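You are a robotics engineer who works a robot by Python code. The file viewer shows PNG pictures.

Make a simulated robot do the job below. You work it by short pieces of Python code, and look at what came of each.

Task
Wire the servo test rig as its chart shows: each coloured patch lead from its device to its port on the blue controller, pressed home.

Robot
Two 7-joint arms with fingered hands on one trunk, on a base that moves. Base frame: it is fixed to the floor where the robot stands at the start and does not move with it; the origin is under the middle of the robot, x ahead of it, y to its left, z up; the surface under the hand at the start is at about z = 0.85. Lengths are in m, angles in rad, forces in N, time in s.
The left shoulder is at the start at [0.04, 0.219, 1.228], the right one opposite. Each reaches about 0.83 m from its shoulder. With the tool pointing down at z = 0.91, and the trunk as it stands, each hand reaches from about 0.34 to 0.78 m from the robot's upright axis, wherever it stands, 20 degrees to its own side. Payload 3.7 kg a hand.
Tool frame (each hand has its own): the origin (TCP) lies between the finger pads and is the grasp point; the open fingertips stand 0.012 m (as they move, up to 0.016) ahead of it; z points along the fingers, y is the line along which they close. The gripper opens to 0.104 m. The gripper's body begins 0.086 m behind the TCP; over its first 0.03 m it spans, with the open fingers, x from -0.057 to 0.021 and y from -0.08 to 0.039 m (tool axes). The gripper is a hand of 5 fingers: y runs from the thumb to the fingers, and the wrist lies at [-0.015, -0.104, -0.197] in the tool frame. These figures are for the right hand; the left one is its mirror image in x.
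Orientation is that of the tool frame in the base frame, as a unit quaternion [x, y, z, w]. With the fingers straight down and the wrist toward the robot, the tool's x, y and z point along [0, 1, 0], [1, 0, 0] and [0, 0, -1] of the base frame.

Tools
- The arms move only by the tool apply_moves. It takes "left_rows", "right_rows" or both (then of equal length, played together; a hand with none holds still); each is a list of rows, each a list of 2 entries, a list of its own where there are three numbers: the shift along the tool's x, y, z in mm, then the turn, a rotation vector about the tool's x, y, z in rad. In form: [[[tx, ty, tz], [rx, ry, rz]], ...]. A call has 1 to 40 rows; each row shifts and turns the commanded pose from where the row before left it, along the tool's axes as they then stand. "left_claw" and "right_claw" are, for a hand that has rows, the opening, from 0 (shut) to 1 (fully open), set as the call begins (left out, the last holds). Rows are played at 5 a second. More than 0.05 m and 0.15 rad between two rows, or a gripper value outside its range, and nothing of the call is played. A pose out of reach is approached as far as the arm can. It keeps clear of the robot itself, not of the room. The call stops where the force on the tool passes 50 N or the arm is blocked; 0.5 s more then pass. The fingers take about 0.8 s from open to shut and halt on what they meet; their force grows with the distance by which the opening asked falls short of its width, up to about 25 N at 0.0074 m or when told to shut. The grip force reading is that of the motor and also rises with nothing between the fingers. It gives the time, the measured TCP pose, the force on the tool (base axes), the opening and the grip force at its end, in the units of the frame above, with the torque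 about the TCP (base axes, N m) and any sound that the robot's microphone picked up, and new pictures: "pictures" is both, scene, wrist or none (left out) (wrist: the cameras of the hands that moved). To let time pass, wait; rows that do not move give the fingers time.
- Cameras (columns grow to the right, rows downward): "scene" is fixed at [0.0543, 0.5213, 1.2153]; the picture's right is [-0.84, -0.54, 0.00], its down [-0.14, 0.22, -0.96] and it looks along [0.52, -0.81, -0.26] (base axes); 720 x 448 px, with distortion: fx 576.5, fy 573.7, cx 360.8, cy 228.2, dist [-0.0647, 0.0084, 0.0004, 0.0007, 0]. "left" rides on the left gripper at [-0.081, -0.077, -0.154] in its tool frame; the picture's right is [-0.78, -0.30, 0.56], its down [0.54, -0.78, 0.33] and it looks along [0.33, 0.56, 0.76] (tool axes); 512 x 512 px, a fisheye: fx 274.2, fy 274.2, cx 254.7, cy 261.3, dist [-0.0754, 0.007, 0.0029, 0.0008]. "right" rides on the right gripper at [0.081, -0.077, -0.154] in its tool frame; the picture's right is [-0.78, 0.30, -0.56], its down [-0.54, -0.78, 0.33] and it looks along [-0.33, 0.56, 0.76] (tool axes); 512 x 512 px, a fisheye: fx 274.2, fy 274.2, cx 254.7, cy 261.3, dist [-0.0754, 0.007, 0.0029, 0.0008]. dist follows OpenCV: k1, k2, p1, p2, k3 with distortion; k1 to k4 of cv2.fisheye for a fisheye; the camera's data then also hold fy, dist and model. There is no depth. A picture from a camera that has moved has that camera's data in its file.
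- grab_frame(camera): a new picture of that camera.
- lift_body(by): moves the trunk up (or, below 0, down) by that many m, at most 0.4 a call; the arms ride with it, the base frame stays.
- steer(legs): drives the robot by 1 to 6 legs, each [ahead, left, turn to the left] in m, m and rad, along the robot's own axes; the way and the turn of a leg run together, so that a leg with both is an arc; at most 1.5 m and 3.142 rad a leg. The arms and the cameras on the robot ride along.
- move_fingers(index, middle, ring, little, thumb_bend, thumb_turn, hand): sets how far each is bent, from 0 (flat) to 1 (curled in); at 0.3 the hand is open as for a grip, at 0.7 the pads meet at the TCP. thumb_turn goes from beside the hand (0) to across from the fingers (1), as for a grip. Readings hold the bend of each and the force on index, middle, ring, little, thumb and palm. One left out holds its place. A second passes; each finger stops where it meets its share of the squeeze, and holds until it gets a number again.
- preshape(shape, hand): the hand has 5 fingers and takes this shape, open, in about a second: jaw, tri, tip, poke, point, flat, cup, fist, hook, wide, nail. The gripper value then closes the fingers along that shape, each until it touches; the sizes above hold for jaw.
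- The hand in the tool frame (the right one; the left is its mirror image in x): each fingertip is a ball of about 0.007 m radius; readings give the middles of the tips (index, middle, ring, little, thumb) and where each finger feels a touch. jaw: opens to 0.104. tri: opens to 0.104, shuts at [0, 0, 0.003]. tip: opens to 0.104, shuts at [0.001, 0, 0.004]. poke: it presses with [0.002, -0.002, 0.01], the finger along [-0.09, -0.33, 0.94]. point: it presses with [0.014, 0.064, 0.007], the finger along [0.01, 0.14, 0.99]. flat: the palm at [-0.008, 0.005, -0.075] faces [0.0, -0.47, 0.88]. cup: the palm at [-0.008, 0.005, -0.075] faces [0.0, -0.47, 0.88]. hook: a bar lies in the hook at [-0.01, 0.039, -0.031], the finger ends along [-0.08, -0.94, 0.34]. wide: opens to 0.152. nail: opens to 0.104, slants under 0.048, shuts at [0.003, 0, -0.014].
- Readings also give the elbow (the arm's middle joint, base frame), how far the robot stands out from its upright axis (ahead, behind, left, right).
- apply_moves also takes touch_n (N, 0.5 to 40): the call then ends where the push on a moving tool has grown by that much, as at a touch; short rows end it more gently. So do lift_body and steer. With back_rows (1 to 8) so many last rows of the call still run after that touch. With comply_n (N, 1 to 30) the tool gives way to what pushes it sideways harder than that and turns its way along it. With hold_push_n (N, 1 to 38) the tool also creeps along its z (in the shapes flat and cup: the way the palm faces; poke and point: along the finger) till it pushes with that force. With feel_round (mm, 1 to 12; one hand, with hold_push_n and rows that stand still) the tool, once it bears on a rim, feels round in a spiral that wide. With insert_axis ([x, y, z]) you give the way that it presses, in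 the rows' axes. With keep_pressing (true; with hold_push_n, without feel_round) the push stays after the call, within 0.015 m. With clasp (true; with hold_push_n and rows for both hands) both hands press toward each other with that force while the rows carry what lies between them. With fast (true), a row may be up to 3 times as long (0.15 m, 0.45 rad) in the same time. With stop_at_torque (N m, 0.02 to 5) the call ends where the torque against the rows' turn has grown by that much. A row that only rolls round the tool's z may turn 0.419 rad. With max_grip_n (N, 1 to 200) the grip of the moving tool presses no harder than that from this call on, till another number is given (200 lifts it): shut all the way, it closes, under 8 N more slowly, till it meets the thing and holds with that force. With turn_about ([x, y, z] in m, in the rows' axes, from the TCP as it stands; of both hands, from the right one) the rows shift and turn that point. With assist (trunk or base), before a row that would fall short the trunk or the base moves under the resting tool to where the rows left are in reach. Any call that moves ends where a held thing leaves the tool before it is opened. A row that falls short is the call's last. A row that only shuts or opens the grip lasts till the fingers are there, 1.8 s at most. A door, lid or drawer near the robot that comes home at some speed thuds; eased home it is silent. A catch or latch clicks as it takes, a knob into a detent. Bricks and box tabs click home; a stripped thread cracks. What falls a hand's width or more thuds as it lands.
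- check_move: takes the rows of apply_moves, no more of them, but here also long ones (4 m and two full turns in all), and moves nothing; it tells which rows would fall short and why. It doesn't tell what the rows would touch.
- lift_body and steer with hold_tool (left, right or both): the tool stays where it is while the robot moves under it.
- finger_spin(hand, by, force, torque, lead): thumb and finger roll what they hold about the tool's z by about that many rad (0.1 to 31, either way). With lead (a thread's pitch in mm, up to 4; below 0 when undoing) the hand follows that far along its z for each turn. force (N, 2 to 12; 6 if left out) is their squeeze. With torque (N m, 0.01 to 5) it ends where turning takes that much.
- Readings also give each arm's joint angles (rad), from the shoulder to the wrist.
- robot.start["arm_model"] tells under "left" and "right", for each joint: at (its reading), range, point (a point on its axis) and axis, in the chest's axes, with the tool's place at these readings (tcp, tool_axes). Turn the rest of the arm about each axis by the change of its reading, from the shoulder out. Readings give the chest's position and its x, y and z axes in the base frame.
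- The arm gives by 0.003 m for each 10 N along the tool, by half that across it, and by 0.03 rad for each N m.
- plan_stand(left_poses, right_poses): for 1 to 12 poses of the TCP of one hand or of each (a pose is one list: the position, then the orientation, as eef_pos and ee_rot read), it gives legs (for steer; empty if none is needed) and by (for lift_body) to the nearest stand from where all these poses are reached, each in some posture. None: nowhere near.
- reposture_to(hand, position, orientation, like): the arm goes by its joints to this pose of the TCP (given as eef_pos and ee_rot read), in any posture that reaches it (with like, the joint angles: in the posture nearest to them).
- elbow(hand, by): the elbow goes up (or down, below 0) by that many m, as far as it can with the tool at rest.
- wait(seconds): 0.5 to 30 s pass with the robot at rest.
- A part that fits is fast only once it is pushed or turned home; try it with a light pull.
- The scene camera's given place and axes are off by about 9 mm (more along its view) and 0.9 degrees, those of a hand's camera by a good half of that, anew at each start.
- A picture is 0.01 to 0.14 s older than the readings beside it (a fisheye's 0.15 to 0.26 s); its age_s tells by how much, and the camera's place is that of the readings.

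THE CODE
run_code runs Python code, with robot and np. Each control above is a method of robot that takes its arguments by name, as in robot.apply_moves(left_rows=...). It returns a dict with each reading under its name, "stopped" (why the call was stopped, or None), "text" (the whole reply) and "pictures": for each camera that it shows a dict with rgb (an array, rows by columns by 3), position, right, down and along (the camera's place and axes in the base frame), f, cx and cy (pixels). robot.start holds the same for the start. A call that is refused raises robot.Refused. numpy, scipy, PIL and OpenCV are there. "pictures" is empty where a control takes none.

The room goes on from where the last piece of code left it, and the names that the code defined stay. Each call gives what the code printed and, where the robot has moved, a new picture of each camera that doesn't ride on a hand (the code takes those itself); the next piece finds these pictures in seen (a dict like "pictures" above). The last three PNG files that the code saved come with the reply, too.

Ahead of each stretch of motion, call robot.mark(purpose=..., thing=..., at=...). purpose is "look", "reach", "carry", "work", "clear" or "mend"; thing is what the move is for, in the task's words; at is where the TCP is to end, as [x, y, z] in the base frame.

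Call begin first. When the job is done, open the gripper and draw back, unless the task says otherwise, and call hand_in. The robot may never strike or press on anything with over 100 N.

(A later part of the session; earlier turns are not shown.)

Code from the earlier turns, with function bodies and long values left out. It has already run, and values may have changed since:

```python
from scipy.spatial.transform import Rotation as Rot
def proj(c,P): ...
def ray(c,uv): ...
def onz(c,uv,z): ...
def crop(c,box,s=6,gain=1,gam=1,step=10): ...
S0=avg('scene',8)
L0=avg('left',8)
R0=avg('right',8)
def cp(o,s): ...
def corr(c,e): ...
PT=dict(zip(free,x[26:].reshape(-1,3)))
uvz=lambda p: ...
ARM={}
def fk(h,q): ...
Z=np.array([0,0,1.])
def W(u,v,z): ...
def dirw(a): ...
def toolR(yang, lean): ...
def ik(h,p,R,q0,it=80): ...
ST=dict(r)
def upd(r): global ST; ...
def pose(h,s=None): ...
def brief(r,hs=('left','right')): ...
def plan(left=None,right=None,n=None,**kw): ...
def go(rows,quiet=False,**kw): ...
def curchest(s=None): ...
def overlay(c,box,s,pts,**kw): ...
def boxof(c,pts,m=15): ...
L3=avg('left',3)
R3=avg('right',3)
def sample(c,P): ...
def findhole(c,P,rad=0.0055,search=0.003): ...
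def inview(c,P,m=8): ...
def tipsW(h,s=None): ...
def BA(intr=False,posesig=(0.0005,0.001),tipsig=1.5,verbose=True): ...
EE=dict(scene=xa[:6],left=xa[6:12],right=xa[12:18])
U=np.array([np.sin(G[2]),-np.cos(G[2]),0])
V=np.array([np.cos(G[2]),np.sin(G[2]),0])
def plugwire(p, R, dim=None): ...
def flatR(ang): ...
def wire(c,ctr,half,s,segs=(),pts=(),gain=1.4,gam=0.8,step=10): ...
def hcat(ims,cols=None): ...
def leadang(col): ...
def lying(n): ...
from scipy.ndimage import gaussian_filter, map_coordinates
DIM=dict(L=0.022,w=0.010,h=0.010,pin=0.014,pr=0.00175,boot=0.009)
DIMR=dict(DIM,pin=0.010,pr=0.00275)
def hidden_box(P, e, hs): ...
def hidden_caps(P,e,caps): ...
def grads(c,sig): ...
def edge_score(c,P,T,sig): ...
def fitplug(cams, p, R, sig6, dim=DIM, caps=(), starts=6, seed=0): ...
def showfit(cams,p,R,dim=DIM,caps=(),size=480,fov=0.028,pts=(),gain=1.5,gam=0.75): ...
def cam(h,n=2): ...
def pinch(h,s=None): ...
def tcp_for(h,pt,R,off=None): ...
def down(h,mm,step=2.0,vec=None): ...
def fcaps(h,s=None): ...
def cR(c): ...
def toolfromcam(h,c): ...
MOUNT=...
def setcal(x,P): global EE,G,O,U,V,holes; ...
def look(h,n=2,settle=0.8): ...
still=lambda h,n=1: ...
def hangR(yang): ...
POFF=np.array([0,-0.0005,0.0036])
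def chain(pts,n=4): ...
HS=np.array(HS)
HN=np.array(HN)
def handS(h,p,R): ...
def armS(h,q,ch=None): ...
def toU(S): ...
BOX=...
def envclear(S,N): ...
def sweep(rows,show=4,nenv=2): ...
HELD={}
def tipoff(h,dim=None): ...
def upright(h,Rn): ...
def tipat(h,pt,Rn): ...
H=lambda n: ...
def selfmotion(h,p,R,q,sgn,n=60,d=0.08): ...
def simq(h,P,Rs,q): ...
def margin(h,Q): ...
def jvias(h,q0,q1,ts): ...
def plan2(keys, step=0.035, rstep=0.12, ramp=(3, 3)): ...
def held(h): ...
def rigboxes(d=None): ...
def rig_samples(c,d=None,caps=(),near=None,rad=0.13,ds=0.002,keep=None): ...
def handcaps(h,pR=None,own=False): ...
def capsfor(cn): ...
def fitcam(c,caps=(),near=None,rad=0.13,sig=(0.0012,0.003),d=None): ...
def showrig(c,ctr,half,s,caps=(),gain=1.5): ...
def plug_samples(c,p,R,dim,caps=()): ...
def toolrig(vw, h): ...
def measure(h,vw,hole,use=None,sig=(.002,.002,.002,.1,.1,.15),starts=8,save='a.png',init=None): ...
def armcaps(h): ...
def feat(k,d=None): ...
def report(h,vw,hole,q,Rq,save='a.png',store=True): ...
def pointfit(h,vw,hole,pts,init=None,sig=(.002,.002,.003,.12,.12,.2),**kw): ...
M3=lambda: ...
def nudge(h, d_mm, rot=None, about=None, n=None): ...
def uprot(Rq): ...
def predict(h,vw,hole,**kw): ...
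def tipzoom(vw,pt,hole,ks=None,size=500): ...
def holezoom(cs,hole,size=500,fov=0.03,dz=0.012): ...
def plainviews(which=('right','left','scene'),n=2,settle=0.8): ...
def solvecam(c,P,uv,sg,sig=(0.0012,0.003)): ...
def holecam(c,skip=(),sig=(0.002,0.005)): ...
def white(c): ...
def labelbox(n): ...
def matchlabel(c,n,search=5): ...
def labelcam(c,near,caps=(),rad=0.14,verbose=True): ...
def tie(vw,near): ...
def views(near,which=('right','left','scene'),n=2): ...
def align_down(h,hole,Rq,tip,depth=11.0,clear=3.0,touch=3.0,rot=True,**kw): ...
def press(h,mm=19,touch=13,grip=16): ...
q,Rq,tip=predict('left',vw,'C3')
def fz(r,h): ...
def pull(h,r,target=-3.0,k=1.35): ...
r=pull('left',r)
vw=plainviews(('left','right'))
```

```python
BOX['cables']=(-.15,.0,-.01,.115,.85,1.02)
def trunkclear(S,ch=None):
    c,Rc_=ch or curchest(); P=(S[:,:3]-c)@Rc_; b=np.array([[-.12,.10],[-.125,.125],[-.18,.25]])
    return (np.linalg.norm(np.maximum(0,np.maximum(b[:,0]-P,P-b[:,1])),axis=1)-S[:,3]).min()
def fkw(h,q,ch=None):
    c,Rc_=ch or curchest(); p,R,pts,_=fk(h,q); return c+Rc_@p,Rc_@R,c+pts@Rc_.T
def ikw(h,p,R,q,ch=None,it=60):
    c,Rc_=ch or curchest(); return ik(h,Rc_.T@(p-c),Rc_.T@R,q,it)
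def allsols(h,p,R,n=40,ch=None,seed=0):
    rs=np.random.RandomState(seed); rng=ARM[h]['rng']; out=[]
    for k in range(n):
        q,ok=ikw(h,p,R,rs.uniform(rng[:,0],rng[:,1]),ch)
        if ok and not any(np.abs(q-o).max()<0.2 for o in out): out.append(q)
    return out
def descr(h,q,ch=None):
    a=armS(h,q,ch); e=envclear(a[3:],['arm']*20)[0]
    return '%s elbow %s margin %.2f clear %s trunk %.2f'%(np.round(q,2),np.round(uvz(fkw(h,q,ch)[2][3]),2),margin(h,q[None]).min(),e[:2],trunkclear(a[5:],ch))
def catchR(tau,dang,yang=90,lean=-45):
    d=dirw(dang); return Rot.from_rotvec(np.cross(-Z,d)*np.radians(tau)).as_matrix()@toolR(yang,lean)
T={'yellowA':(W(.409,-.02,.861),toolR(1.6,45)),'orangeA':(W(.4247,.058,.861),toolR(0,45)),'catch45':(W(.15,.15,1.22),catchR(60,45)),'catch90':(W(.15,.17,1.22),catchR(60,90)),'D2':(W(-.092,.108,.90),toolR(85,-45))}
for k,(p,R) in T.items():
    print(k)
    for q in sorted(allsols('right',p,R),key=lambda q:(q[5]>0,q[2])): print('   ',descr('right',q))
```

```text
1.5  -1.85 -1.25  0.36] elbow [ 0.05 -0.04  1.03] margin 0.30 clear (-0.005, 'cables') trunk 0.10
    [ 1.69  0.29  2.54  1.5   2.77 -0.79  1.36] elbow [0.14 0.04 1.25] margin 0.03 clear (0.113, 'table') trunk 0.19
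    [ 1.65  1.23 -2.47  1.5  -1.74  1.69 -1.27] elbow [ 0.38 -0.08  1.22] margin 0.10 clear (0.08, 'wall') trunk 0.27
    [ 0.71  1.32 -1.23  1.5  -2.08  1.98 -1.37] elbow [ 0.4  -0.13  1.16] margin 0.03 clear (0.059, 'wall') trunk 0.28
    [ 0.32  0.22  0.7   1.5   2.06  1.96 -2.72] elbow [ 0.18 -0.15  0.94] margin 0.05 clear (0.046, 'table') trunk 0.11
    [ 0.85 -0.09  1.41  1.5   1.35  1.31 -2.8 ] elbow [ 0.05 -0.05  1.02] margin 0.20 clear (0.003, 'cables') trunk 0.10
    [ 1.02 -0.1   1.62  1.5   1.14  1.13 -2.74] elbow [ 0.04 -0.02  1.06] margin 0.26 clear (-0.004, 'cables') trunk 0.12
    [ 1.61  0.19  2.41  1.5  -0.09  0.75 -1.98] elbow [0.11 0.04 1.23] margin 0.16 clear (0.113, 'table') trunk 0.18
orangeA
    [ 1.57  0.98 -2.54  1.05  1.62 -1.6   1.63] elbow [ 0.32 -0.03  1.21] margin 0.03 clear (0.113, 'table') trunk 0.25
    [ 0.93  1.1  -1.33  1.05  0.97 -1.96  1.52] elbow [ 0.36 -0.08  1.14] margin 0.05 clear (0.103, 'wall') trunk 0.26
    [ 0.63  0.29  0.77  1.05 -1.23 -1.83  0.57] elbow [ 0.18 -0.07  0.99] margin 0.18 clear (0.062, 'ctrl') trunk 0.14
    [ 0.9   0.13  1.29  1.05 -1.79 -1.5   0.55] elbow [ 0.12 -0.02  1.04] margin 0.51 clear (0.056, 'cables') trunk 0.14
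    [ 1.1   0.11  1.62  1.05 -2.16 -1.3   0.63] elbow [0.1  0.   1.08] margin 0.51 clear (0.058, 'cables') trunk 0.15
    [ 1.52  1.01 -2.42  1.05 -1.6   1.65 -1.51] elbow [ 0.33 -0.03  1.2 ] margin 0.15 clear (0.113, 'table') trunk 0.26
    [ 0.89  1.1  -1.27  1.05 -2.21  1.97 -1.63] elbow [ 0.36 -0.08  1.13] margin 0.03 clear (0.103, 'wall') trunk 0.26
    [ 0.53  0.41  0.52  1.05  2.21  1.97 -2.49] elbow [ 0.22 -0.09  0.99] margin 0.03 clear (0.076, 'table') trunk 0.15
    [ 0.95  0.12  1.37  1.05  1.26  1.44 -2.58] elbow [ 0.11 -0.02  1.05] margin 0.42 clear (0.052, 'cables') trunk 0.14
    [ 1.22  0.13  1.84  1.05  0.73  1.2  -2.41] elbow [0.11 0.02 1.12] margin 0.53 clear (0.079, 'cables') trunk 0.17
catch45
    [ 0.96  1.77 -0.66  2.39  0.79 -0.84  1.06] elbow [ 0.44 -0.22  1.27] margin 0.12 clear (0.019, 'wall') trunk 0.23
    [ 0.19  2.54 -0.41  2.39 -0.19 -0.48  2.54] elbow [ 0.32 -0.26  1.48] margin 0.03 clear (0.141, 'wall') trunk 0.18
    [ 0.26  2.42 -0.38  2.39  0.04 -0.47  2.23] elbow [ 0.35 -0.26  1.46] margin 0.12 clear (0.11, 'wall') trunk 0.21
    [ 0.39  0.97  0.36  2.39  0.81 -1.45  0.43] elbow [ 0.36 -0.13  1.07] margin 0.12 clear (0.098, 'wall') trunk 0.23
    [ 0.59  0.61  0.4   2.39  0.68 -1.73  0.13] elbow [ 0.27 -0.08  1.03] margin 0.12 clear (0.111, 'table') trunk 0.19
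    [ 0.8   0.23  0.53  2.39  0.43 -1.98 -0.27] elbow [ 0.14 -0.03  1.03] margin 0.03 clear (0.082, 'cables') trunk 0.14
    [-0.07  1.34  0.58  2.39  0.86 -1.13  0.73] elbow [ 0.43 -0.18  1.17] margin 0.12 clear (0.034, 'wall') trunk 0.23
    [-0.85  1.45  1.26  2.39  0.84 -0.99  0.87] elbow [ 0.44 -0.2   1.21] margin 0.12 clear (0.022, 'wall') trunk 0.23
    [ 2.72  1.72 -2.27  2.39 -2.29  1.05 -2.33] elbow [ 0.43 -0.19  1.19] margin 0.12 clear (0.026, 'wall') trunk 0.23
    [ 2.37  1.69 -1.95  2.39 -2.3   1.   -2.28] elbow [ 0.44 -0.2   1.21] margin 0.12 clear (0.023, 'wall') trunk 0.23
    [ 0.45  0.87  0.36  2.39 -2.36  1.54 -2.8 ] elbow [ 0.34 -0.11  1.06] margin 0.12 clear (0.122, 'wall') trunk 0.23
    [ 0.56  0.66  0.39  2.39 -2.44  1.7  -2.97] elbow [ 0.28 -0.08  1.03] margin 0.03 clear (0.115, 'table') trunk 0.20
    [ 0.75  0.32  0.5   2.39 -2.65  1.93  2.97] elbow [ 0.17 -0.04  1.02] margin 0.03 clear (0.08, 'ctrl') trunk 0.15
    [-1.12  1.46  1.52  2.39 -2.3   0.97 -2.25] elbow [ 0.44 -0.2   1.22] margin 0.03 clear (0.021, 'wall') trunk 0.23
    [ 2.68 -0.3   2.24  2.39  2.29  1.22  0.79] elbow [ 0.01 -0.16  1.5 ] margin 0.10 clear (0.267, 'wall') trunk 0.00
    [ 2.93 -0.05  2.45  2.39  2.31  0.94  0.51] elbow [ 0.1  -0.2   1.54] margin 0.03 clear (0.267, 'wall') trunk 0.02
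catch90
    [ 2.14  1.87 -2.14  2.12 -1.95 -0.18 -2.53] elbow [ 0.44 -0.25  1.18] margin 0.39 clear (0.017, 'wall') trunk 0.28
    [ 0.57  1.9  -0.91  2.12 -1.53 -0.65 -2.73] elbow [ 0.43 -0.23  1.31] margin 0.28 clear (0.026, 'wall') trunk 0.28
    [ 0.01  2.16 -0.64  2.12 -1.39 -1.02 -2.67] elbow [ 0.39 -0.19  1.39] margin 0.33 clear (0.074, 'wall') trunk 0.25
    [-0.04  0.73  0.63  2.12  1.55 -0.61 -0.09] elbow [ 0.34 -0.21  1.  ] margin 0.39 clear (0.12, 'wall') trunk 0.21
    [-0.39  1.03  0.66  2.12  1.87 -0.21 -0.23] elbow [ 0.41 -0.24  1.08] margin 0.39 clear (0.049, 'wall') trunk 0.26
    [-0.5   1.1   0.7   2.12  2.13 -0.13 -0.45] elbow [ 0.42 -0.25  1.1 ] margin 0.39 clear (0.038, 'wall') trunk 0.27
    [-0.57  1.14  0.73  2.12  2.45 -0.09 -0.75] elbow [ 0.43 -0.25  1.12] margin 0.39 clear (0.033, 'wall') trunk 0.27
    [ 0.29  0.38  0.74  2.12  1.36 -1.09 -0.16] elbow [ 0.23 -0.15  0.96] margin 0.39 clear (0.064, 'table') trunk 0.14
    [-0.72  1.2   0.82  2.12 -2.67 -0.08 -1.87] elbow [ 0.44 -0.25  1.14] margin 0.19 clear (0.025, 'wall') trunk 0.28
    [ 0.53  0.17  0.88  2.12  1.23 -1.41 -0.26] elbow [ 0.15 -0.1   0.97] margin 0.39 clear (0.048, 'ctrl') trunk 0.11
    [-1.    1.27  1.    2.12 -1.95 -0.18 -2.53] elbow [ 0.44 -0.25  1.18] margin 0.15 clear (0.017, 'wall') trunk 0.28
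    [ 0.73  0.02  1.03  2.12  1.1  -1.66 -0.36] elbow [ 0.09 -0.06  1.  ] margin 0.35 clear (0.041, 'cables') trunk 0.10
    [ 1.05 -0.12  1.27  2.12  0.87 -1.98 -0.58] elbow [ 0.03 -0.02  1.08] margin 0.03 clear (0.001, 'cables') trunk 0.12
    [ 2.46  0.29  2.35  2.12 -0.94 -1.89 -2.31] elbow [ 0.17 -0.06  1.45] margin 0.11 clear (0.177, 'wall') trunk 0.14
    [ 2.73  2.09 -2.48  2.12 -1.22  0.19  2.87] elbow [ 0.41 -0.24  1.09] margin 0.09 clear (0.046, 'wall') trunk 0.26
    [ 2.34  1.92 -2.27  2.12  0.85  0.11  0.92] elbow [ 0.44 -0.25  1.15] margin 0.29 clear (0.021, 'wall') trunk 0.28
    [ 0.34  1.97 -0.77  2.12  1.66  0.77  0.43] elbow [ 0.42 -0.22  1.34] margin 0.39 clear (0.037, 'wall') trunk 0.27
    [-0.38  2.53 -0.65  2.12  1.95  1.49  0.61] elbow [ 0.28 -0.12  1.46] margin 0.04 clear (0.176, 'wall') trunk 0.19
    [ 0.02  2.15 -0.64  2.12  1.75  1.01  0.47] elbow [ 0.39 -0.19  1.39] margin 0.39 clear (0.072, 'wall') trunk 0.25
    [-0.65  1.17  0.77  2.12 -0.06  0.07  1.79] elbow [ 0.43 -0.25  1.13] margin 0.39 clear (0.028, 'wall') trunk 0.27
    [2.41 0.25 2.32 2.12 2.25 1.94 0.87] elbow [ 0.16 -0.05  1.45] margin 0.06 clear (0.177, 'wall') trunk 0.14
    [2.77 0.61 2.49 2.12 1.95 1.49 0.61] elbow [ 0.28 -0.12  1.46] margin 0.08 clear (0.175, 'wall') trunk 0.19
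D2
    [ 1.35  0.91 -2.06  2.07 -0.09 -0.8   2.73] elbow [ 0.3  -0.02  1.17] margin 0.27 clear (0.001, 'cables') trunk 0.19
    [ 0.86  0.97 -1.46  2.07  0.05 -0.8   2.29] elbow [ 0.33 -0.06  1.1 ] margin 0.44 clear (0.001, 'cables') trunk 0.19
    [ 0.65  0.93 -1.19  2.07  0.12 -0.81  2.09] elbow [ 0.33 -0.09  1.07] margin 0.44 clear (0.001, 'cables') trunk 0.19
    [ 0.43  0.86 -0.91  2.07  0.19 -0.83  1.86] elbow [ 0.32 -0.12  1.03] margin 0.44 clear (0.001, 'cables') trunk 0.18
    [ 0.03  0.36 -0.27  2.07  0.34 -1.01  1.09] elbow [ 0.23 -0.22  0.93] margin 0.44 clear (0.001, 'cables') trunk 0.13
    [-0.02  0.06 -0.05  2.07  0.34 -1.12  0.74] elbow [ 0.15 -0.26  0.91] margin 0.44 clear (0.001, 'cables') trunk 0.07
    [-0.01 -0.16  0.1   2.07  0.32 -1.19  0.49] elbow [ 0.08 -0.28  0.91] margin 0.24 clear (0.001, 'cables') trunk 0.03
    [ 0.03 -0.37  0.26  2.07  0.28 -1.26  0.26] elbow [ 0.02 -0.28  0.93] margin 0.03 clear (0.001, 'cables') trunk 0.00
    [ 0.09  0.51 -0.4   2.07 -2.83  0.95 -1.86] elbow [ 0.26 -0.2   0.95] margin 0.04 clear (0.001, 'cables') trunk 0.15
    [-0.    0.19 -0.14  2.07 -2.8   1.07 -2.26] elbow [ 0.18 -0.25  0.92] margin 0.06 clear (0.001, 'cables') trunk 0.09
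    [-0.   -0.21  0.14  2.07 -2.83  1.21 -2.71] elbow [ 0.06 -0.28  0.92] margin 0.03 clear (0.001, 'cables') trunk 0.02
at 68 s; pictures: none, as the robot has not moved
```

```python
del BOX['cables']
CAB={}
def cabclear(S):
    if not CAB: return 9,None,0
    best=(9,None,0)
    for k,pts in CAB.items():
        D=np.linalg.norm(S[:,None,:3]-pts[None],axis=2)-S[:,3:4]-0.002; i=np.unravel_index(D.argmin(),D.shape)
        if D.min()<best[0]: best=(round(float(D.min()),3),k,i[0])
    return best
def archpts(a,b,h=0.085):
    a=H(a)+Z*0.031; b=H(b)+Z*0.031; t=np.linspace(0,np.pi,25)
    arc=(a+b)/2+np.outer(np.cos(t),(a-b)/2)+np.outer(np.sin(t)**0.8,Z*h)
    return np.vstack([a-Z*np.array([[.025],[.015],[.005]]),arc,b-Z*np.array([[.005],[.015],[.025]])])
CAB['blue']=archpts('D1','C3')
def sweep(rows,show=0,thr=0.035,start=None):
    st=start or {h:[*pose(h),np.array(ST[h+'_joint angles'])] for h in('left','right')}; st={h:list(v) for h,v in st.items()}; n=len(list(rows.values())[0]); worst={}; mg={h:9 for h in st}; sep=[]
    def note(k,d,*a):
        if d<worst.get(k,(9,))[0]: worst[k]=(round(float(d),3),)+a
    for i in range(n):
        S={};oks=True
        for h in st:
            p,R,q=st[h]
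            if h+'_rows' in rows:
                t,rv=rows[h+'_rows'][i]; p=p+R@np.array(t)/1000; R=R@Rot.from_rotvec(rv).as_matrix(); q,ok=ikw(h,p,R,q); oks&=ok; st[h]=[p,R,q]; mg[h]=min(mg[h],margin(h,q[None]).min())
            a=armS(h,q); S[h]=np.vstack([handS(h,p,R),a]); N=np.r_[HN,['arm']*len(a)]
            if h+'_rows' in rows:
                for d,k,nn in envclear(S[h],N): note(h[0]+':'+k,d,nn,i)
                d,k,j=cabclear(S[h]); note(h[0]+':lead',d,k,str(N[j]),i)
                note(h[0]+':trunk',trunkclear(np.vstack([S[h][:len(HS)],a[6:]])),i)
        D=np.linalg.norm(S['left'][:,None,:3]-S['right'][None,:,:3],axis=2)-S['left'][:,None,3]-S['right'][None,:,3]; a,b=np.unravel_index(D.argmin(),D.shape)
        note('LR',D.min(),str(N[a])+'/'+str(N[b]),i); sep.append(np.linalg.norm(st['left'][0]-st['right'][0]))
        if show and(i%show==0 or i==n-1) or not oks: print('  ',i,oks,'sep %.3f'%sep[-1],*[np.round(st[k[:-5]][2],2) for k in rows])
    print('  rows',n,'near:',sorted([(v[0],k)+v[1:] for k,v in worst.items() if v[0]<thr]))
    for k in rows: print('  end',k[:-5],np.round(st[k[:-5]][2],2),'elbow',np.round(uvz(fkw(k[:-5],st[k[:-5]][2])[2][3]),2),'min margin %.2f'%mg[k[:-5]])
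    if len(rows)==2: print('  sep',np.round(sep[::3],2))
    return st
def release(h,claw=0.17):
    rows=down(h,3,1.5); rows[h+'_rows']+=still(h,1)[h+'_rows']
    return go(rows,**{h+'_claw':claw},quiet=True)
RLn=toolR(0,-55); LW=W(0.07,0.04,1.04)
robot.mark(purpose='clear',thing='blue patch lead at port 3',at=list(map(float,LW)))
r=release('left'); print(r['left_opening'],r['left_finger forces'])
p,R=pose('left')
rows=plan(left=[(p-V*0.03+Z*0.008,R),(W(0.01,-0.02,0.96),RLn),(LW,RLn)],step=0.035); sweep(rows); print(robot.check_move(**rows)['text'].split('\n')[0])
```

```text
0.0201 [0.1, 0.1, 0.1, 0.0, 2.8, 0.0]
  rows 11 near: [(0.001, 'l:ctrl', 'thumb', 0), (0.004, 'l:lead', 'blue', 'thumb', 0), (0.031, 'l:table', 'thumb', 0)]
  end left [ 1.22 -0.1  -1.53  1.88  0.35 -1.09 -0.1 ] elbow [-0.32 -0.11  1.12] min margin 0.30
every row is in reach
at 69 s; pictures: scene
```

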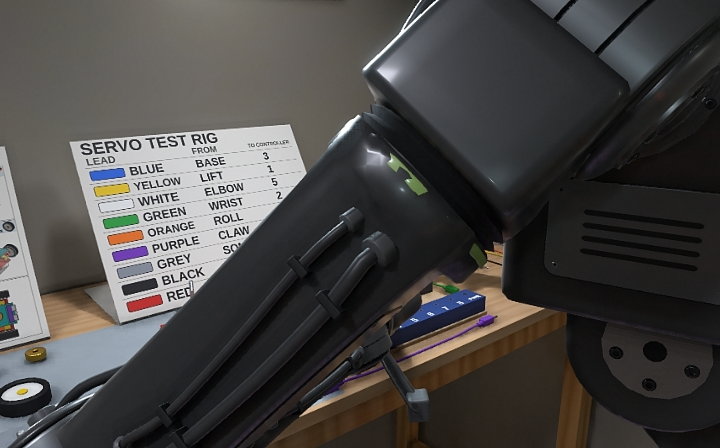

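```python
rows=plan(left=[(p-V*0.008+Z*0.007,R),(p-V*0.032+Z*0.016,R),(W(0.01,-0.02,0.96),RLn),(LW,RLn)],step=0.035)
r=go(rows)
vw=plainviews()
crop(vw['scene'],(220,190,500,400),4,gain=1.3,gam=0.8,step=20).save('a.png')
crop(vw['right'],(0,200,200,420),4,gain=1.3,gam=0.8,step=20).save('b.png')
crop(vw['left'],(250,200,512,512),3,gain=1.3,gam=0.8,step=20).save('c.png')
q0=np.array(ST['right_joint angles'])
pH,RH=W(.409,-.02,.92),toolR(1.6,43)
for qs in ([0.4,0.2,0.8,1.5,-1.1,-1.9,0.4],[0.6,0.1,1.0,1.5,-1.4,-1.7,0.4]):
    q1,ok=ikw('right',pH,RH,qs); print(ok,descr('right',q1))
    for t in np.linspace(0,1,9):
        qq=q0+(q1-q0)*t; pp_,RR_,_=fkw('right',qq); S=np.vstack([handS('right',pp_,RR_),armS('right',qq)]); print('   ',np.round(uvz(pp_),3),envclear(S,np.r_[HN,['arm']*13])[:2],cabclear(S)[:2])
```

```text
t 72.0 stopped: None
  > left joints allow a turn about the tool's z of: [1.222, -1.047]
  left uvz [0.0666 0.0396 1.0419] F [-0.5 -0.3  0.4] T [-0.01 -0.01  0.02] open 0.0173 grip 0.1 ff [0.0, 0.0, 0.0, 0.0, 0.0, 0.1] 
     q [1.199, -0.084, -1.51, 1.902, 0.347, -1.11, -0.127] elbow [-0.327 -0.112  1.116] tips [0.0, 0.0161, 0.0035] [-0.0005, -0.0166, 0.0029]
True [ 0.41  0.2   0.75  1.65 -1.22 -1.98  0.23] elbow [ 0.17 -0.13  0.95] margin 0.03 clear (0.048, 'table') trunk 0.11
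    [0.159 0.079 0.96 ] [(0.016, 'wall', 'arm'), (0.07, 'bat', 'index')] (0.223, 'blue')
    [0.111 0.181 1.044] [(0.027, 'wall', 'arm'), (0.129, 'sonar', 'thumb')] (0.233, 'blue')
    [0.082 0.25  1.16 ] [(0.049, 'wall', 'arm'), (0.165, 'chart4', 'thumb')] (0.218, 'blue')
    [0.109 0.282 1.275] [(0.078, 'wall', 'arm'), (0.199, 'chart5', 'thumb')] (0.236, 'blue')
    [0.2   0.284 1.341] [(0.114, 'wall', 'arm'), (0.186, 'table', 'arm')] (0.278, 'blue')
    [0.324 0.256 1.32 ] [(0.142, 'table', 'arm'), (0.154, 'wall', 'arm')] (0.296, 'blue')
    [0.425 0.197 1.212] [(0.085, 'wall', 'index'), (0.1, 'table', 'arm')] (0.274, 'blue')
    [0.458 0.101 1.058] [(0.049, 'wall', 'middle'), (0.066, 'table', 'arm')] (0.233, 'blue')
    [ 0.409 -0.02   0.92 ] [(0.048, 'table', 'arm'), (0.056, 'ctrl', 'arm')] (0.197, 'blue')
True [ 0.58  0.05  0.95  1.65 -1.44 -1.74  0.17] elbow [ 0.11 -0.1   0.97] margin 0.26 clear (0.047, 'ctrl') trunk 0.09
    [0.159 0.079 0.96 ] [(0.016, 'wall', 'arm'), (0.07, 'bat', 'index')] (0.223, 'blue')
    [0.096 0.184 1.061] [(0.029, 'wall', 'arm'), (0.144, 'sonar', 'thumb')] (0.226, 'blue')
    [0.058 0.246 1.202] [(0.054, 'wall', 'arm'), (0.188, 'chart5', 'thumb')] (0.226, 'blue')
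    [0.088 0.266 1.342] [(0.089, 'wall', 'arm'), (0.227, 'table', 'arm')] (0.261, 'blue')
    [0.195 0.256 1.422] [(0.132, 'wall', 'arm'), (0.185, 'table', 'arm')] (0.311, 'blue')
    [0.338 0.226 1.397] [(0.145, 'table', 'arm'), (0.16, 'ctrl', 'arm')] (0.293, 'blue')
    [0.45  0.175 1.268] [(0.061, 'wall', 'index'), (0.101, 'ctrl', 'arm')] (0.24, 'blue')
    [0.476 0.093 1.084] [(0.032, 'wall', 'middle'), (0.057, 'ctrl', 'arm')] (0.183, 'blue')
    [ 0.409 -0.02   0.92 ] [(0.047, 'ctrl', 'arm'), (0.056, 'table', 'arm')] (0.136, 'blue')
at 72 s; pictures: scene, a.png, b.png, c.png
```

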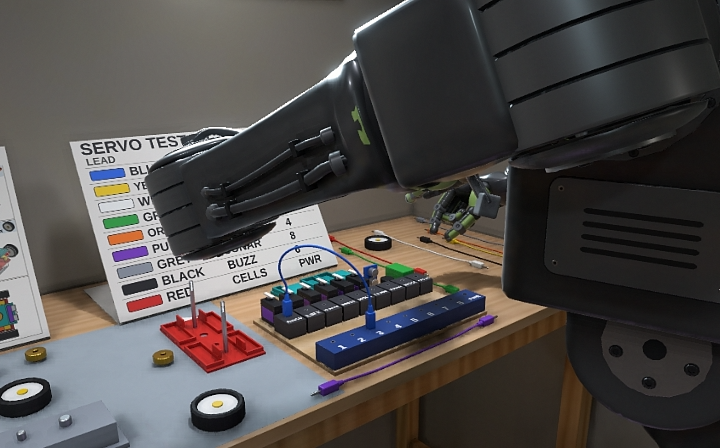

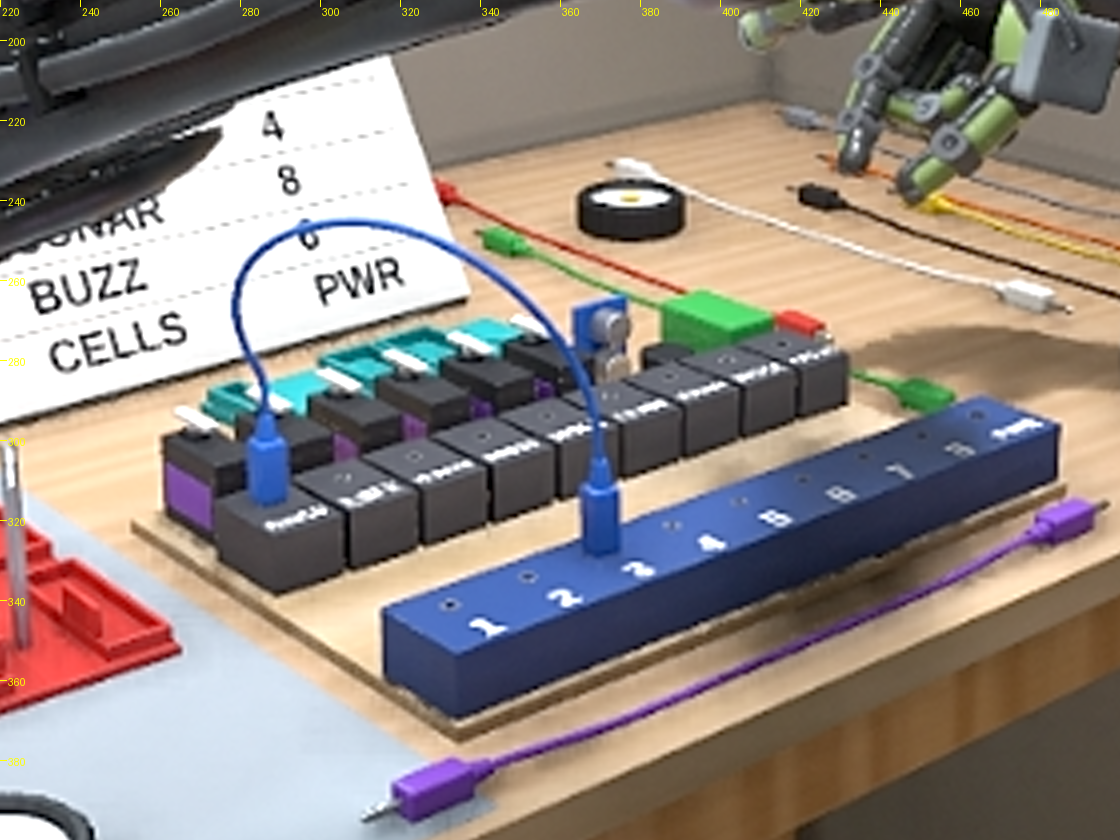

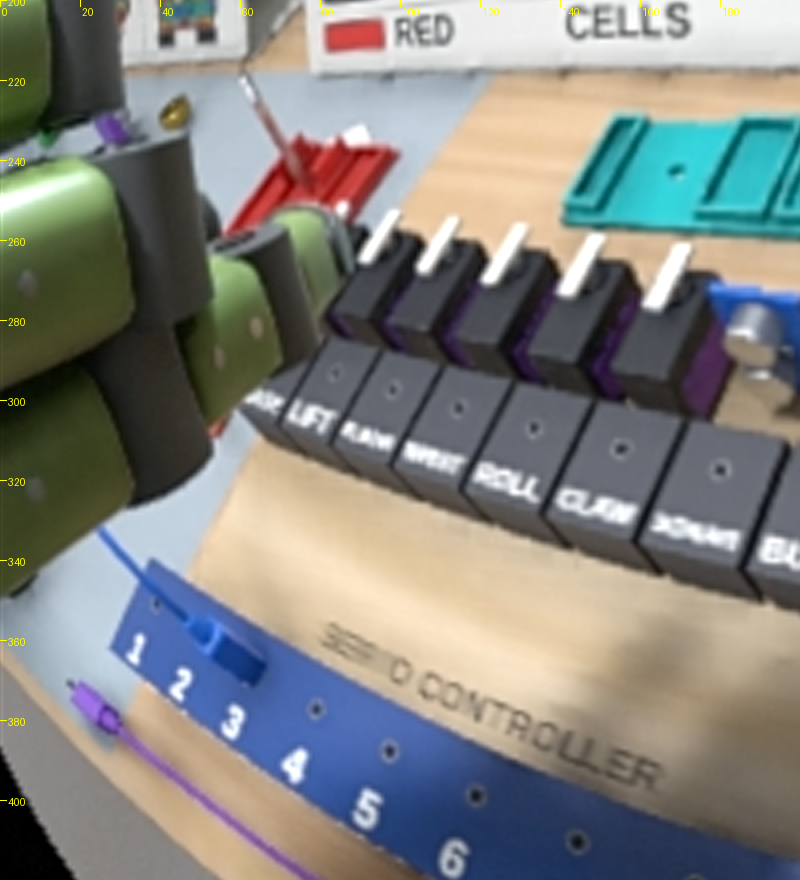

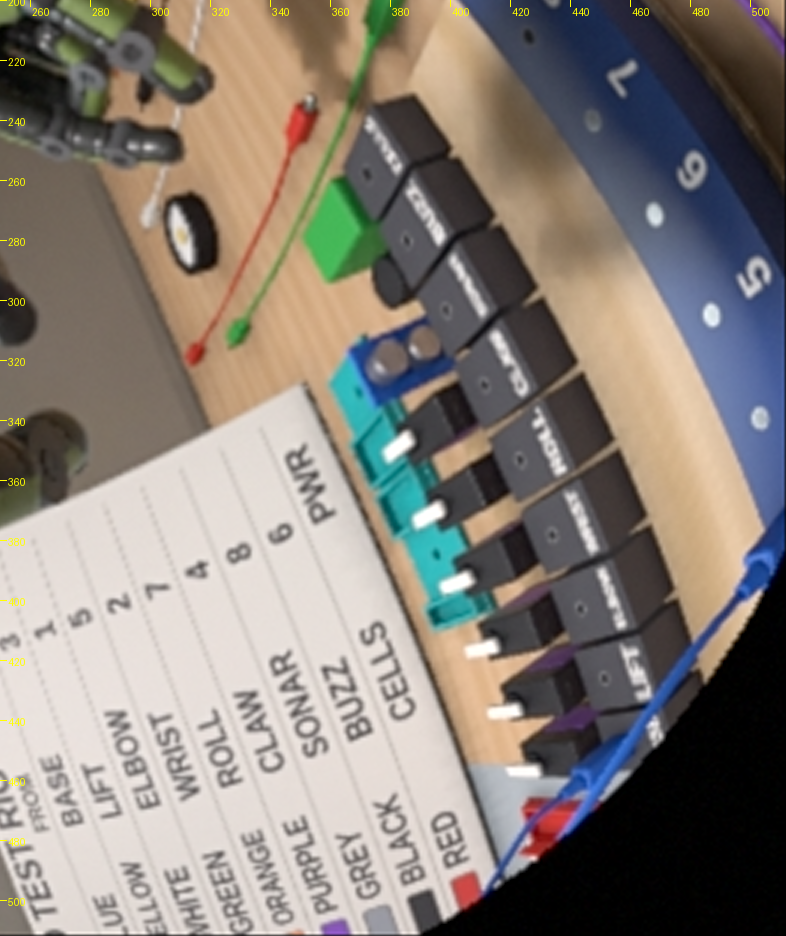

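```python
for vias in ([(pH,RH)],[(W(.28,.10,.97),toolR(60,10)),(pH,RH)],[(W(.26,.14,.97),toolR(85,20)),(W(.37,.05,.95),toolR(40,43)),(pH,RH)]):
    rows=plan(right=vias+[(pH-Z*0.058,RH)]); print(robot.check_move(**rows)['text'].split('\n')[0]); sweep(rows,show=4)
```

```text
every row is in reach
   0 True sep 0.134 [ 0.89  1.82 -1.57  2.18 -0.63 -0.13  2.94]
   4 True sep 0.193 [ 0.14  2.11 -0.99  2.27 -0.1  -0.25  2.79]
   8 True sep 0.257 [-0.39  2.52 -0.75  2.26  0.33 -0.24  2.9 ]
   12 True sep 0.310 [-0.55  2.54 -0.58  2.09  1.61 -0.57  1.91]
   16 True sep 0.356 [-0.88  2.51 -0.4   1.77  1.99 -1.    1.77]
   19 False sep 0.386 [-1.12  2.15  0.06  1.57  1.67 -1.39  1.92]
   20 False sep 0.390 [-1.12  2.14  0.06  1.55  1.64 -1.38  1.96]
  rows 21 near: [(0.003, 'r:table', 'index', 20), (0.016, 'r:wall', 'arm', 0)]
  end right [-1.12  2.14  0.06  1.55  1.64 -1.38  1.96] elbow [ 0.34 -0.05  1.28] min margin 0.03
every row is in reach
   0 True sep 0.133 [ 0.82  1.8  -1.49  2.18 -0.58 -0.14  2.9 ]
   4 True sep 0.171 [-0.09  2.07 -0.63  2.26  0.14 -0.43  2.44]
   8 True sep 0.222 [-0.52  2.52 -0.36  2.23  0.66 -0.63  2.4 ]
   12 True sep 0.270 [-0.66  2.54 -0.22  2.03  1.39 -0.92  1.97]
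   16 True sep 0.330 [-0.81  2.47 -0.26  1.81  1.77 -1.13  1.85]
   20 False sep 0.386 [-1.12  2.25 -0.05  1.57  1.78 -1.28  1.9 ]
   21 False sep 0.390 [-1.12  2.24 -0.06  1.55  1.76 -1.28  1.94]
  rows 22 near: [(0.003, 'r:table', 'index', 21), (0.017, 'r:wall', 'arm', 0), (0.032, 'LR', 'little/cam', 7)]
  end right [-1.12  2.24 -0.06  1.55  1.76 -1.28  1.94] elbow [ 0.32 -0.03  1.29] min margin 0.03
every row is in reach
   0 True sep 0.132 [ 0.81  1.79 -1.48  2.17 -0.58 -0.13  2.89]
   4 True sep 0.167 [-0.25  2.06 -0.45  2.16  0.1  -0.31  2.35]
   8 True sep 0.211 [-0.57  2.54 -0.31  2.14  0.39 -0.5   2.27]
   12 True sep 0.262 [-0.72  2.54 -0.15  2.07  0.99 -0.94  1.81]
   16 True sep 0.310 [-0.85  2.52 -0.15  1.94  1.36 -1.14  1.83]
   20 True sep 0.345 [-0.9   2.4  -0.17  1.75  1.7  -1.27  1.82]
   24 False sep 0.386 [-1.12  2.15  0.05  1.57  1.68 -1.38  1.92]
   25 False sep 0.390 [-1.12  2.14  0.06  1.55  1.64 -1.38  1.96]
  rows 26 near: [(0.003, 'r:table', 'index', 25), (0.012, 'LR', 'little/cam', 8), (0.018, 'r:wall', 'arm', 0)]
  end right [-1.12  2.14  0.06  1.55  1.64 -1.38  1.96] elbow [ 0.34 -0.05  1.28] min margin 0.03
at 72 s; pictures: scene
```

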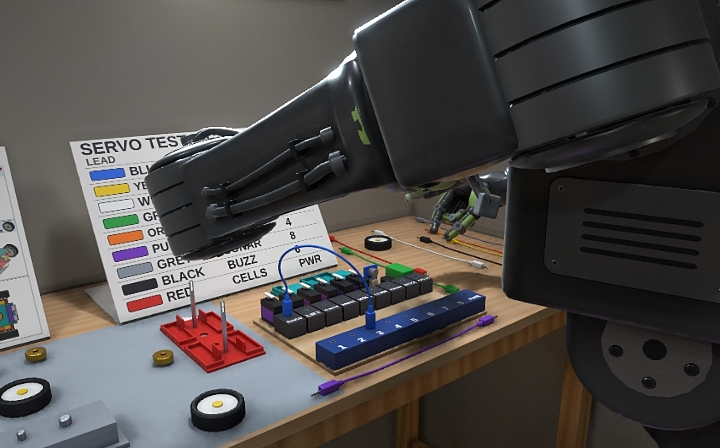

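```python
import copy
class Fake:
    def __init__(s,st): s.st=st
    def __enter__(s):
        global ST; s.old=ST; ST=dict(ST)
        for h,(p,R,q) in s.st.items(): ST[h+'_eef_pos']=list(p); ST[h+'_ee_rot']=list(Rot.from_matrix(R).as_quat()); ST[h+'_joint angles']=list(q)
    def __exit__(s,*a):
        global ST; ST=s.old
def hang(p,R,held=None):
    # where the free plug of a hanging lead is, and its frame
    c,Rp=held or HELDR0; a=R@Rp[:,2]; c=p+R@c; th=np.arccos(np.clip(a[2],-1,1)); d=a.copy(); d[2]=0; d/=np.linalg.norm(d); lam=0.026
    P=c-a*0.02-d*2*lam*np.sin(th/2)-Z*(0.255-2*lam*(1-np.cos(th/2))+0.02)
    ax=np.cross(-a,-Z); D=Rot.from_rotvec(ax/np.linalg.norm(ax)*th).as_matrix(); y=D@R@Rp[:,1]
    return P,np.degrees(np.arctan2(y@V,y@U))
HELDR0=(np.array([0.002,-0.0005,0.0045]),np.array([[-.7071,0,-.7071],[0,-1,0],[-.7071,0,.7071]]))
def camsees(h,p,R,P):
    c=dict(L0 if h=='left' else R0); c['position']=p+R@MOUNT[h][0]; c['right'],c['down'],c['along']=(R@MOUNT[h][1]).T; return np.round(proj(c,P))
rows=plan(right=[(pH,RH),(pH-Z*0.058,RH)]); st=sweep(rows)
for RC in (catchR(60,45),catchR(50,45),catchR(60,0),catchR(60,20)):
    pC=W(.19,.13,1.27); P2,ya=hang(pC,RC); print('plug2',uvz(P2),ya,'right cam px',camsees('right',pC,RC,P2))
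    with Fake(st):
        rows=plan(right=[(W(.409,-.015,.90),RH),(W(.40,.07,1.04),toolR(15,40)),(W(.35,.13,1.19),toolR(55,25)),(pC,RC)],step=0.03); st2=sweep(rows,show=6)
```

```text
19 False sep 0.386 [-1.12  2.15  0.06  1.57  1.67 -1.39  1.92]
   20 False sep 0.390 [-1.12  2.14  0.06  1.55  1.64 -1.38  1.96]
  rows 21 near: [(0.003, 'r:table', 'index', 20), (0.016, 'r:wall', 'arm', 0)]
  end right [-1.12  2.14  0.06  1.55  1.64 -1.38  1.96] elbow [ 0.34 -0.05  1.28] min margin 0.03
plug2 [0.1437 0.0878 1.027 ] -4.391216906327181e-10 right cam px [ 74. 424.]
   0 False sep 0.387 [-1.12  2.12  0.09  1.56  1.64 -1.41  1.93]
   6 True sep 0.339 [-0.76  2.21  0.03  1.57  1.65 -1.63  1.68]
   12 True sep 0.335 [-0.25  2.27  0.04  1.73  1.49 -1.54  1.21]
   18 True sep 0.316 [ 0.43  2.05 -0.08  2.08  1.33 -1.28  0.9 ]
   24 True sep 0.279 [ 1.02  1.96 -0.57  2.31  1.17 -0.75  0.83]
   25 True sep 0.277 [ 1.03  1.96 -0.59  2.32  1.15 -0.72  0.83]
  rows 26 near: [(0.01, 'r:table', 'index', 0), (0.019, 'r:wall', 'arm', 24)]
  end right [ 1.03  1.96 -0.59  2.32  1.15 -0.72  0.83] elbow [ 0.44 -0.28  1.3 ] min margin 0.03
plug2 [0.1431 0.0872 1.034 ] -9.27540010925482e-10 right cam px [104. 426.]
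   0 False sep 0.387 [-1.12  2.12  0.09  1.56  1.64 -1.41  1.93]
   6 True sep 0.339 [-0.76  2.21  0.03  1.57  1.65 -1.63  1.68]
   12 True sep 0.335 [-0.26  2.28  0.04  1.73  1.48 -1.55  1.22]
   18 True sep 0.317 [ 0.4   2.04 -0.05  2.03  1.39 -1.3   0.89]
   24 True sep 0.279 [ 1.02  1.92 -0.53  2.23  1.38 -0.81  0.76]
   25 True sep 0.277 [ 1.03  1.92 -0.56  2.24  1.37 -0.77  0.76]
  rows 26 near: [(0.01, 'r:table', 'index', 0), (0.018, 'r:wall', 'arm', 24)]
  end right [ 1.03  1.92 -0.56  2.24  1.37 -0.77  0.76] elbow [ 0.44 -0.27  1.29] min margin 0.03
plug2 [0.1269 0.1295 1.0261] -90.00000000000001 right cam px [ 93. 292.]
   0 False sep 0.387 [-1.12  2.12  0.09  1.56  1.64 -1.42  1.93]
   6 True sep 0.340 [-0.77  2.21  0.03  1.57  1.65 -1.63  1.68]
   12 True sep 0.335 [-0.26  2.26  0.02  1.75  1.46 -1.54  1.26]
   18 True sep 0.300 [ 0.04  2.24  0.23  1.89  1.6  -1.39  0.83]
   22 True sep 0.277 [-0.02  2.28  0.39  1.9   1.72 -1.32  0.77]
  rows 23 near: [(0.01, 'r:table', 'index', 0)]
  end right [-0.02  2.28  0.39  1.9   1.72 -1.32  0.77] elbow [ 0.35 -0.19  1.44] min margin 0.03
plug2 [0.1304 0.1095 1.0262] -50.000000000282256 right cam px [ 72. 347.]
   0 False sep 0.387 [-1.12  2.12  0.09  1.56  1.64 -1.41  1.93]
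   6 True sep 0.339 [-0.76  2.21  0.03  1.57  1.65 -1.63  1.67]
   12 True sep 0.335 [-0.23  2.27  0.04  1.74  1.48 -1.53  1.21]
   18 True sep 0.303 [ 0.25  2.13  0.11  2.05  1.43 -1.29  0.87]
   22 True sep 0.277 [ 0.27  2.07  0.21  2.16  1.42 -1.14  0.83]
  rows 23 near: [(0.01, 'r:table', 'index', 0)]
  end right [ 0.27  2.07  0.21  2.16  1.42 -1.14  0.83] elbow [ 0.4  -0.22  1.38] min margin 0.03
at 72 s; pictures: none, as the robot has not moved
```

```python
Ra=corr(R3,EE['right']); La=corr(L3,EE['left']); Sa=corr(S0,EE['scene'])
def az(c,uv): r_=ray(c,uv); return uvz(c['position'])[:2],np.array([r_@U,r_@V])/np.hypot(r_@U,r_@V)
def colmin(c,pts,horizontal):
    out=[]
    for x,y in pts:
        g=gaussian_filter(c['rgb'].mean(2),0.8)
        s=np.arange(-5,5.1,.25); v=map_coordinates(g,[y+(0 if horizontal else s)+0*s,x+(s if horizontal else 0)+0*s],order=1); k=s[v.argmin()]
        out.append((x+k,y) if horizontal else (x,y+k))
    return out
a=colmin(Sa,[(413,200),(413,170),(414,140)],True); b=colmin(Ra,[(260,455),(300,465),(350,471)],False); print(a,b)
for pa,pb in zip(a,b):
    o1,d1=az(Sa,pa); o2,d2=az(Ra,pb); t=np.linalg.solve(np.c_[d1,-d2],o2-o1); print(o1+d1*t[0])
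print(uvz(onz(Ra,(461/2,889/2),0.85)),uvz(onz(Sa,cp((320,190),5)(455,127),0.85)),uvz(PT['tabFR']), ST['stands out'])
hcat([crop(Sa,(390,180,440,230),10,gain=1.6),crop(Ra,(210,420,260,470),10,gain=1.6)]).save('a.png')
```

```text
[(np.float64(413.0), 200), (np.float64(413.0), 170), (np.float64(414.0), 140)] [(260, np.float64(456.0)), (300, np.float64(465.0)), (350, np.float64(471.0))]
[0.5226 0.5159]
[0.5238 0.5193]
[0.518  0.5117]
[0.5203 0.5229 0.85  ] [0.5059 0.5054 0.85  ] [ 0.5132 -0.0745  0.8476] [0.412, 0.294, 0.274, 0.598]
at 72 s; pictures: a.png
```

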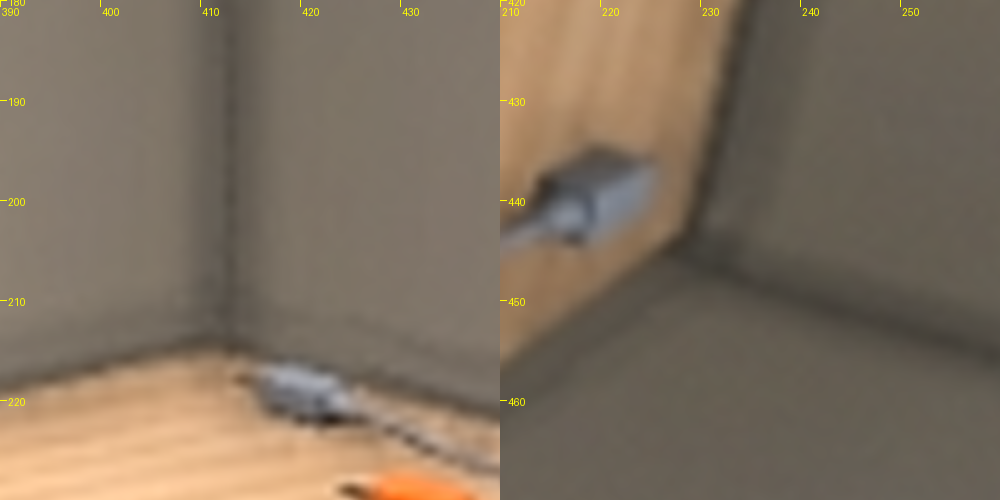

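```python
BOX['wall']=(.522,1,-2,2,0,3)
robot.mark(purpose='reach',thing='yellow patch lead',at=list(map(float,W(.409,-.02,.861))))
r=upd(robot.steer(legs=[[0.008,0.028,0.0]])); brief(r); print(uvz(np.array(r['chest position'])))
Lc=look('left'); Rc=look('right',2,0)
print(uvz(PT['yellowA']),leadang('yellow'))
ya=leadang('yellow'); RH=toolR(ya-90,45); gp=PT['yellowA']+dirw(ya)*0.002; gp[2]=0.857
pH=tcp_for('right',gp+Z*0.02,RH,POFF)
rows=plan(right=[(W(.27,.06,.975),toolR(45,0)),(pH+Z*0.04,RH),(pH,RH)]); print(robot.check_move(**rows)['text'].split('\n')[0]); sweep(rows,show=4);
```

```text
t 73.4 stopped: None
  left uvz [0.0372 0.0396 1.04  ] F [-0.5 -0.8  0.4] T [-0.01 -0.   -0.02] open 0.0173 grip 0.1 ff [0.0, 0.0, 0.0, 0.0, 0.0, 0.1] 
     q [1.199, -0.082, -1.508, 1.904, 0.346, -1.11, -0.127] elbow [-0.357 -0.113  1.117] tips [0.0, 0.0161, 0.0035] [-0.0005, -0.0166, 0.0029]
  right uvz [0.1303 0.0799 0.959 ] F [-0.3  0.  -0.3] T [ 0.01 -0.03  0.01] open 0.0211 grip 0.1 ff [0.1, 0.0, 0.0, 0.1, 0.0, 0.1] 
     q [0.969, 1.799, -1.641, 2.182, -0.693, -0.129, 2.981] elbow [ 0.413 -0.232  1.259] tips [0.0, 0.0173, 0.0048] [0.0001, -0.0172, 0.0025]
[-0.0961 -0.3781  1.2277]
[ 0.4089 -0.022   0.8552] 91.6214783022989
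every row is in reach
   0 True sep 0.133 [ 0.86  1.81 -1.54  2.19 -0.61 -0.15  2.92]
   4 True sep 0.175 [ 0.16  2.04 -0.9   2.34  0.07 -0.5   2.55]
   8 True sep 0.234 [-0.22  2.26 -0.53  2.35  0.66 -0.82  2.44]
   12 True sep 0.293 [-0.52  2.48 -0.39  2.12  1.36 -0.87  2.15]
   16 True sep 0.367 [-0.8   2.41 -0.34  1.75  1.81 -1.13  1.8 ]
   20 False sep 0.412 [-1.12  2.2  -0.06  1.49  1.76 -1.31  1.79]
  rows 21 near: [(0.02, 'r:table', 'index', 20)]
  end right [-1.12  2.2  -0.06  1.49  1.76 -1.31  1.79] elbow [ 0.3  -0.04  1.29] min margin 0.03
at 73 s; pictures: scene
```

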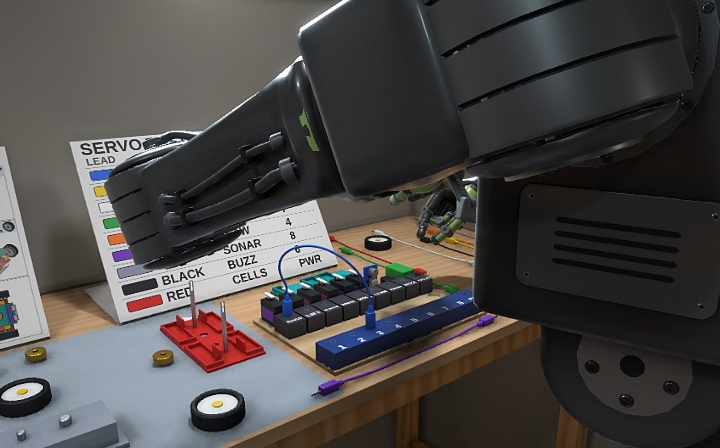

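```python
r=go(rows,right_claw=0.25)
def fitlying(name,p0,ang,cams,sig=(0.0007,.002,.003,.04,0,0)):
    dim=DIMR if name[:3]=='red' else DIM; p0=p0.copy(); p0[2]=0.8552
    q,Rq,e,s=fitplug(cams,p0,flatR(ang),sig,dim,starts=5); a=np.degrees(np.arctan2(Rq[:,2]@V,Rq[:,2]@U))
    print(name,'moved',np.round(e[:3]*1000,1),uvz(q),'ang %.1f'%a,'score %.0f'%s,'pinch',uvz(tipsW('right')[[0,4]].mean(0)))
    return q,Rq,a
vw=plainviews(('right','left'))
q,Rq,ang=fitlying('yellowA',PT['yellowA'],ya+180,[vw['right']])
hcat(showfit([vw['right'],vw['left']],q,Rq,size=500,fov=0.035,pts=tipsW('right')[[0,4]])).save('a.png')
```

```text
t 78.0 stopped: None
  > right joints allow a turn about the tool's z of: [0.0, -2.793]
  right uvz [ 0.4112 -0.0166  0.8809] F [-0.4  0.1  0.5] T [ 0.01  0.02 -0.03] open 0.0268 grip 0.0 ff [0.0, 0.1, 0.0, 0.0, 0.0, 0.1] 
     q [-1.127, 2.203, -0.049, 1.489, 1.758, -1.323, 1.789] elbow [ 0.297 -0.038  1.286] tips [-0.0001, 0.0199, 0.0035] [0.0001, -0.0212, 0.0032]
yellowA moved [-0.2  2.  -2. ] [ 0.4068 -0.02    0.855 ] ang -89.2 score -99 pinch [ 0.4104 -0.0187  0.8776]
at 78 s; pictures: scene, a.png
```

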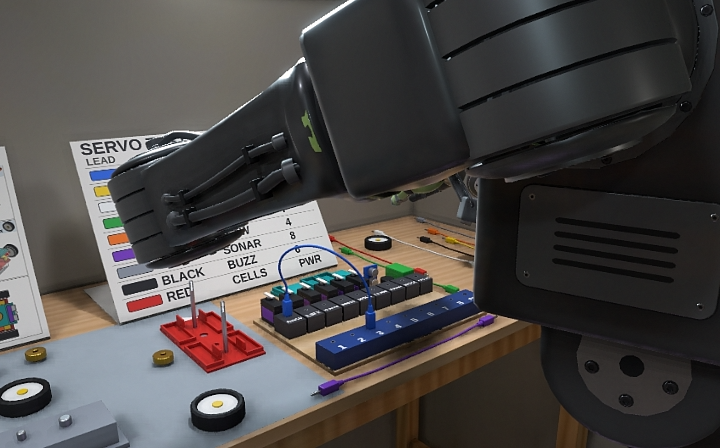

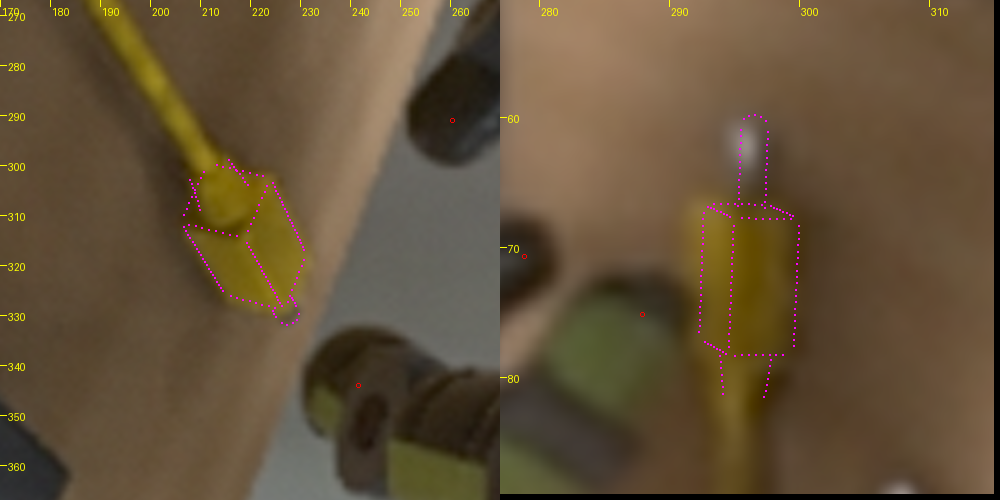

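```python
def pickdown(gp,grip=7,slow=8):
    h='right'; cur=uvz(tipsW(h)[[0,4]].mean(0)); d=(np.r_[gp[:2],0.857]-cur)*1000
    rows=nudge(h,(d[0],d[1],min(0,d[2]+slow))); rows[h+'_rows']+=down(h,min(slow,-d[2])+4,1.5)[h+'_rows']
    r=go(rows,touch_n=2.0,quiet=True); print(r['stopped'],[l for l in r['text'].split('\n') if 'touch' in l][:2],'tips',[np.round(uvz(t),4) for t in tipsW(h)[[0,4]]])
    return r
def close(h,grip=7,n=4):
    r=go(still(h,n),max_grip_n=grip,quiet=True,**{h+'_claw':0.0})
    print(h,'open',r[h+'_opening'],'ff',r[h+'_finger forces'],'tips',r[h+'_fingertips'][0],r[h+'_fingertips'][4],'F',r.get(h+'_mean force'),[l for l in r['text'].split('\n') if h+'_touch' in l]); return r
r=pickdown((0.4075,-0.0193))
if r['stopped']:
    r=close('right')
    vw=plainviews(('right','left'))
    q,Rq,e,s=fitplug([vw['right']],W(.4075,-.021,.855),Rq,[0.001,.0015,.002,.04,0.02,0.05],DIM,starts=5); p,R=pose('right'); HELD['right']=(R.T@(q-p),R.T@Rq); print(HELD['right'])
    hcat(showfit([vw['right'],vw['left']],q,Rq,size=500,fov=0.03,pts=tipsW('right')[[0,4]])).save('a.png')
```

```text
None [] tips [array([ 0.4296, -0.0191,  0.8731]), array([ 0.3885, -0.0202,  0.8731])]
at 79 s; pictures: scene
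```

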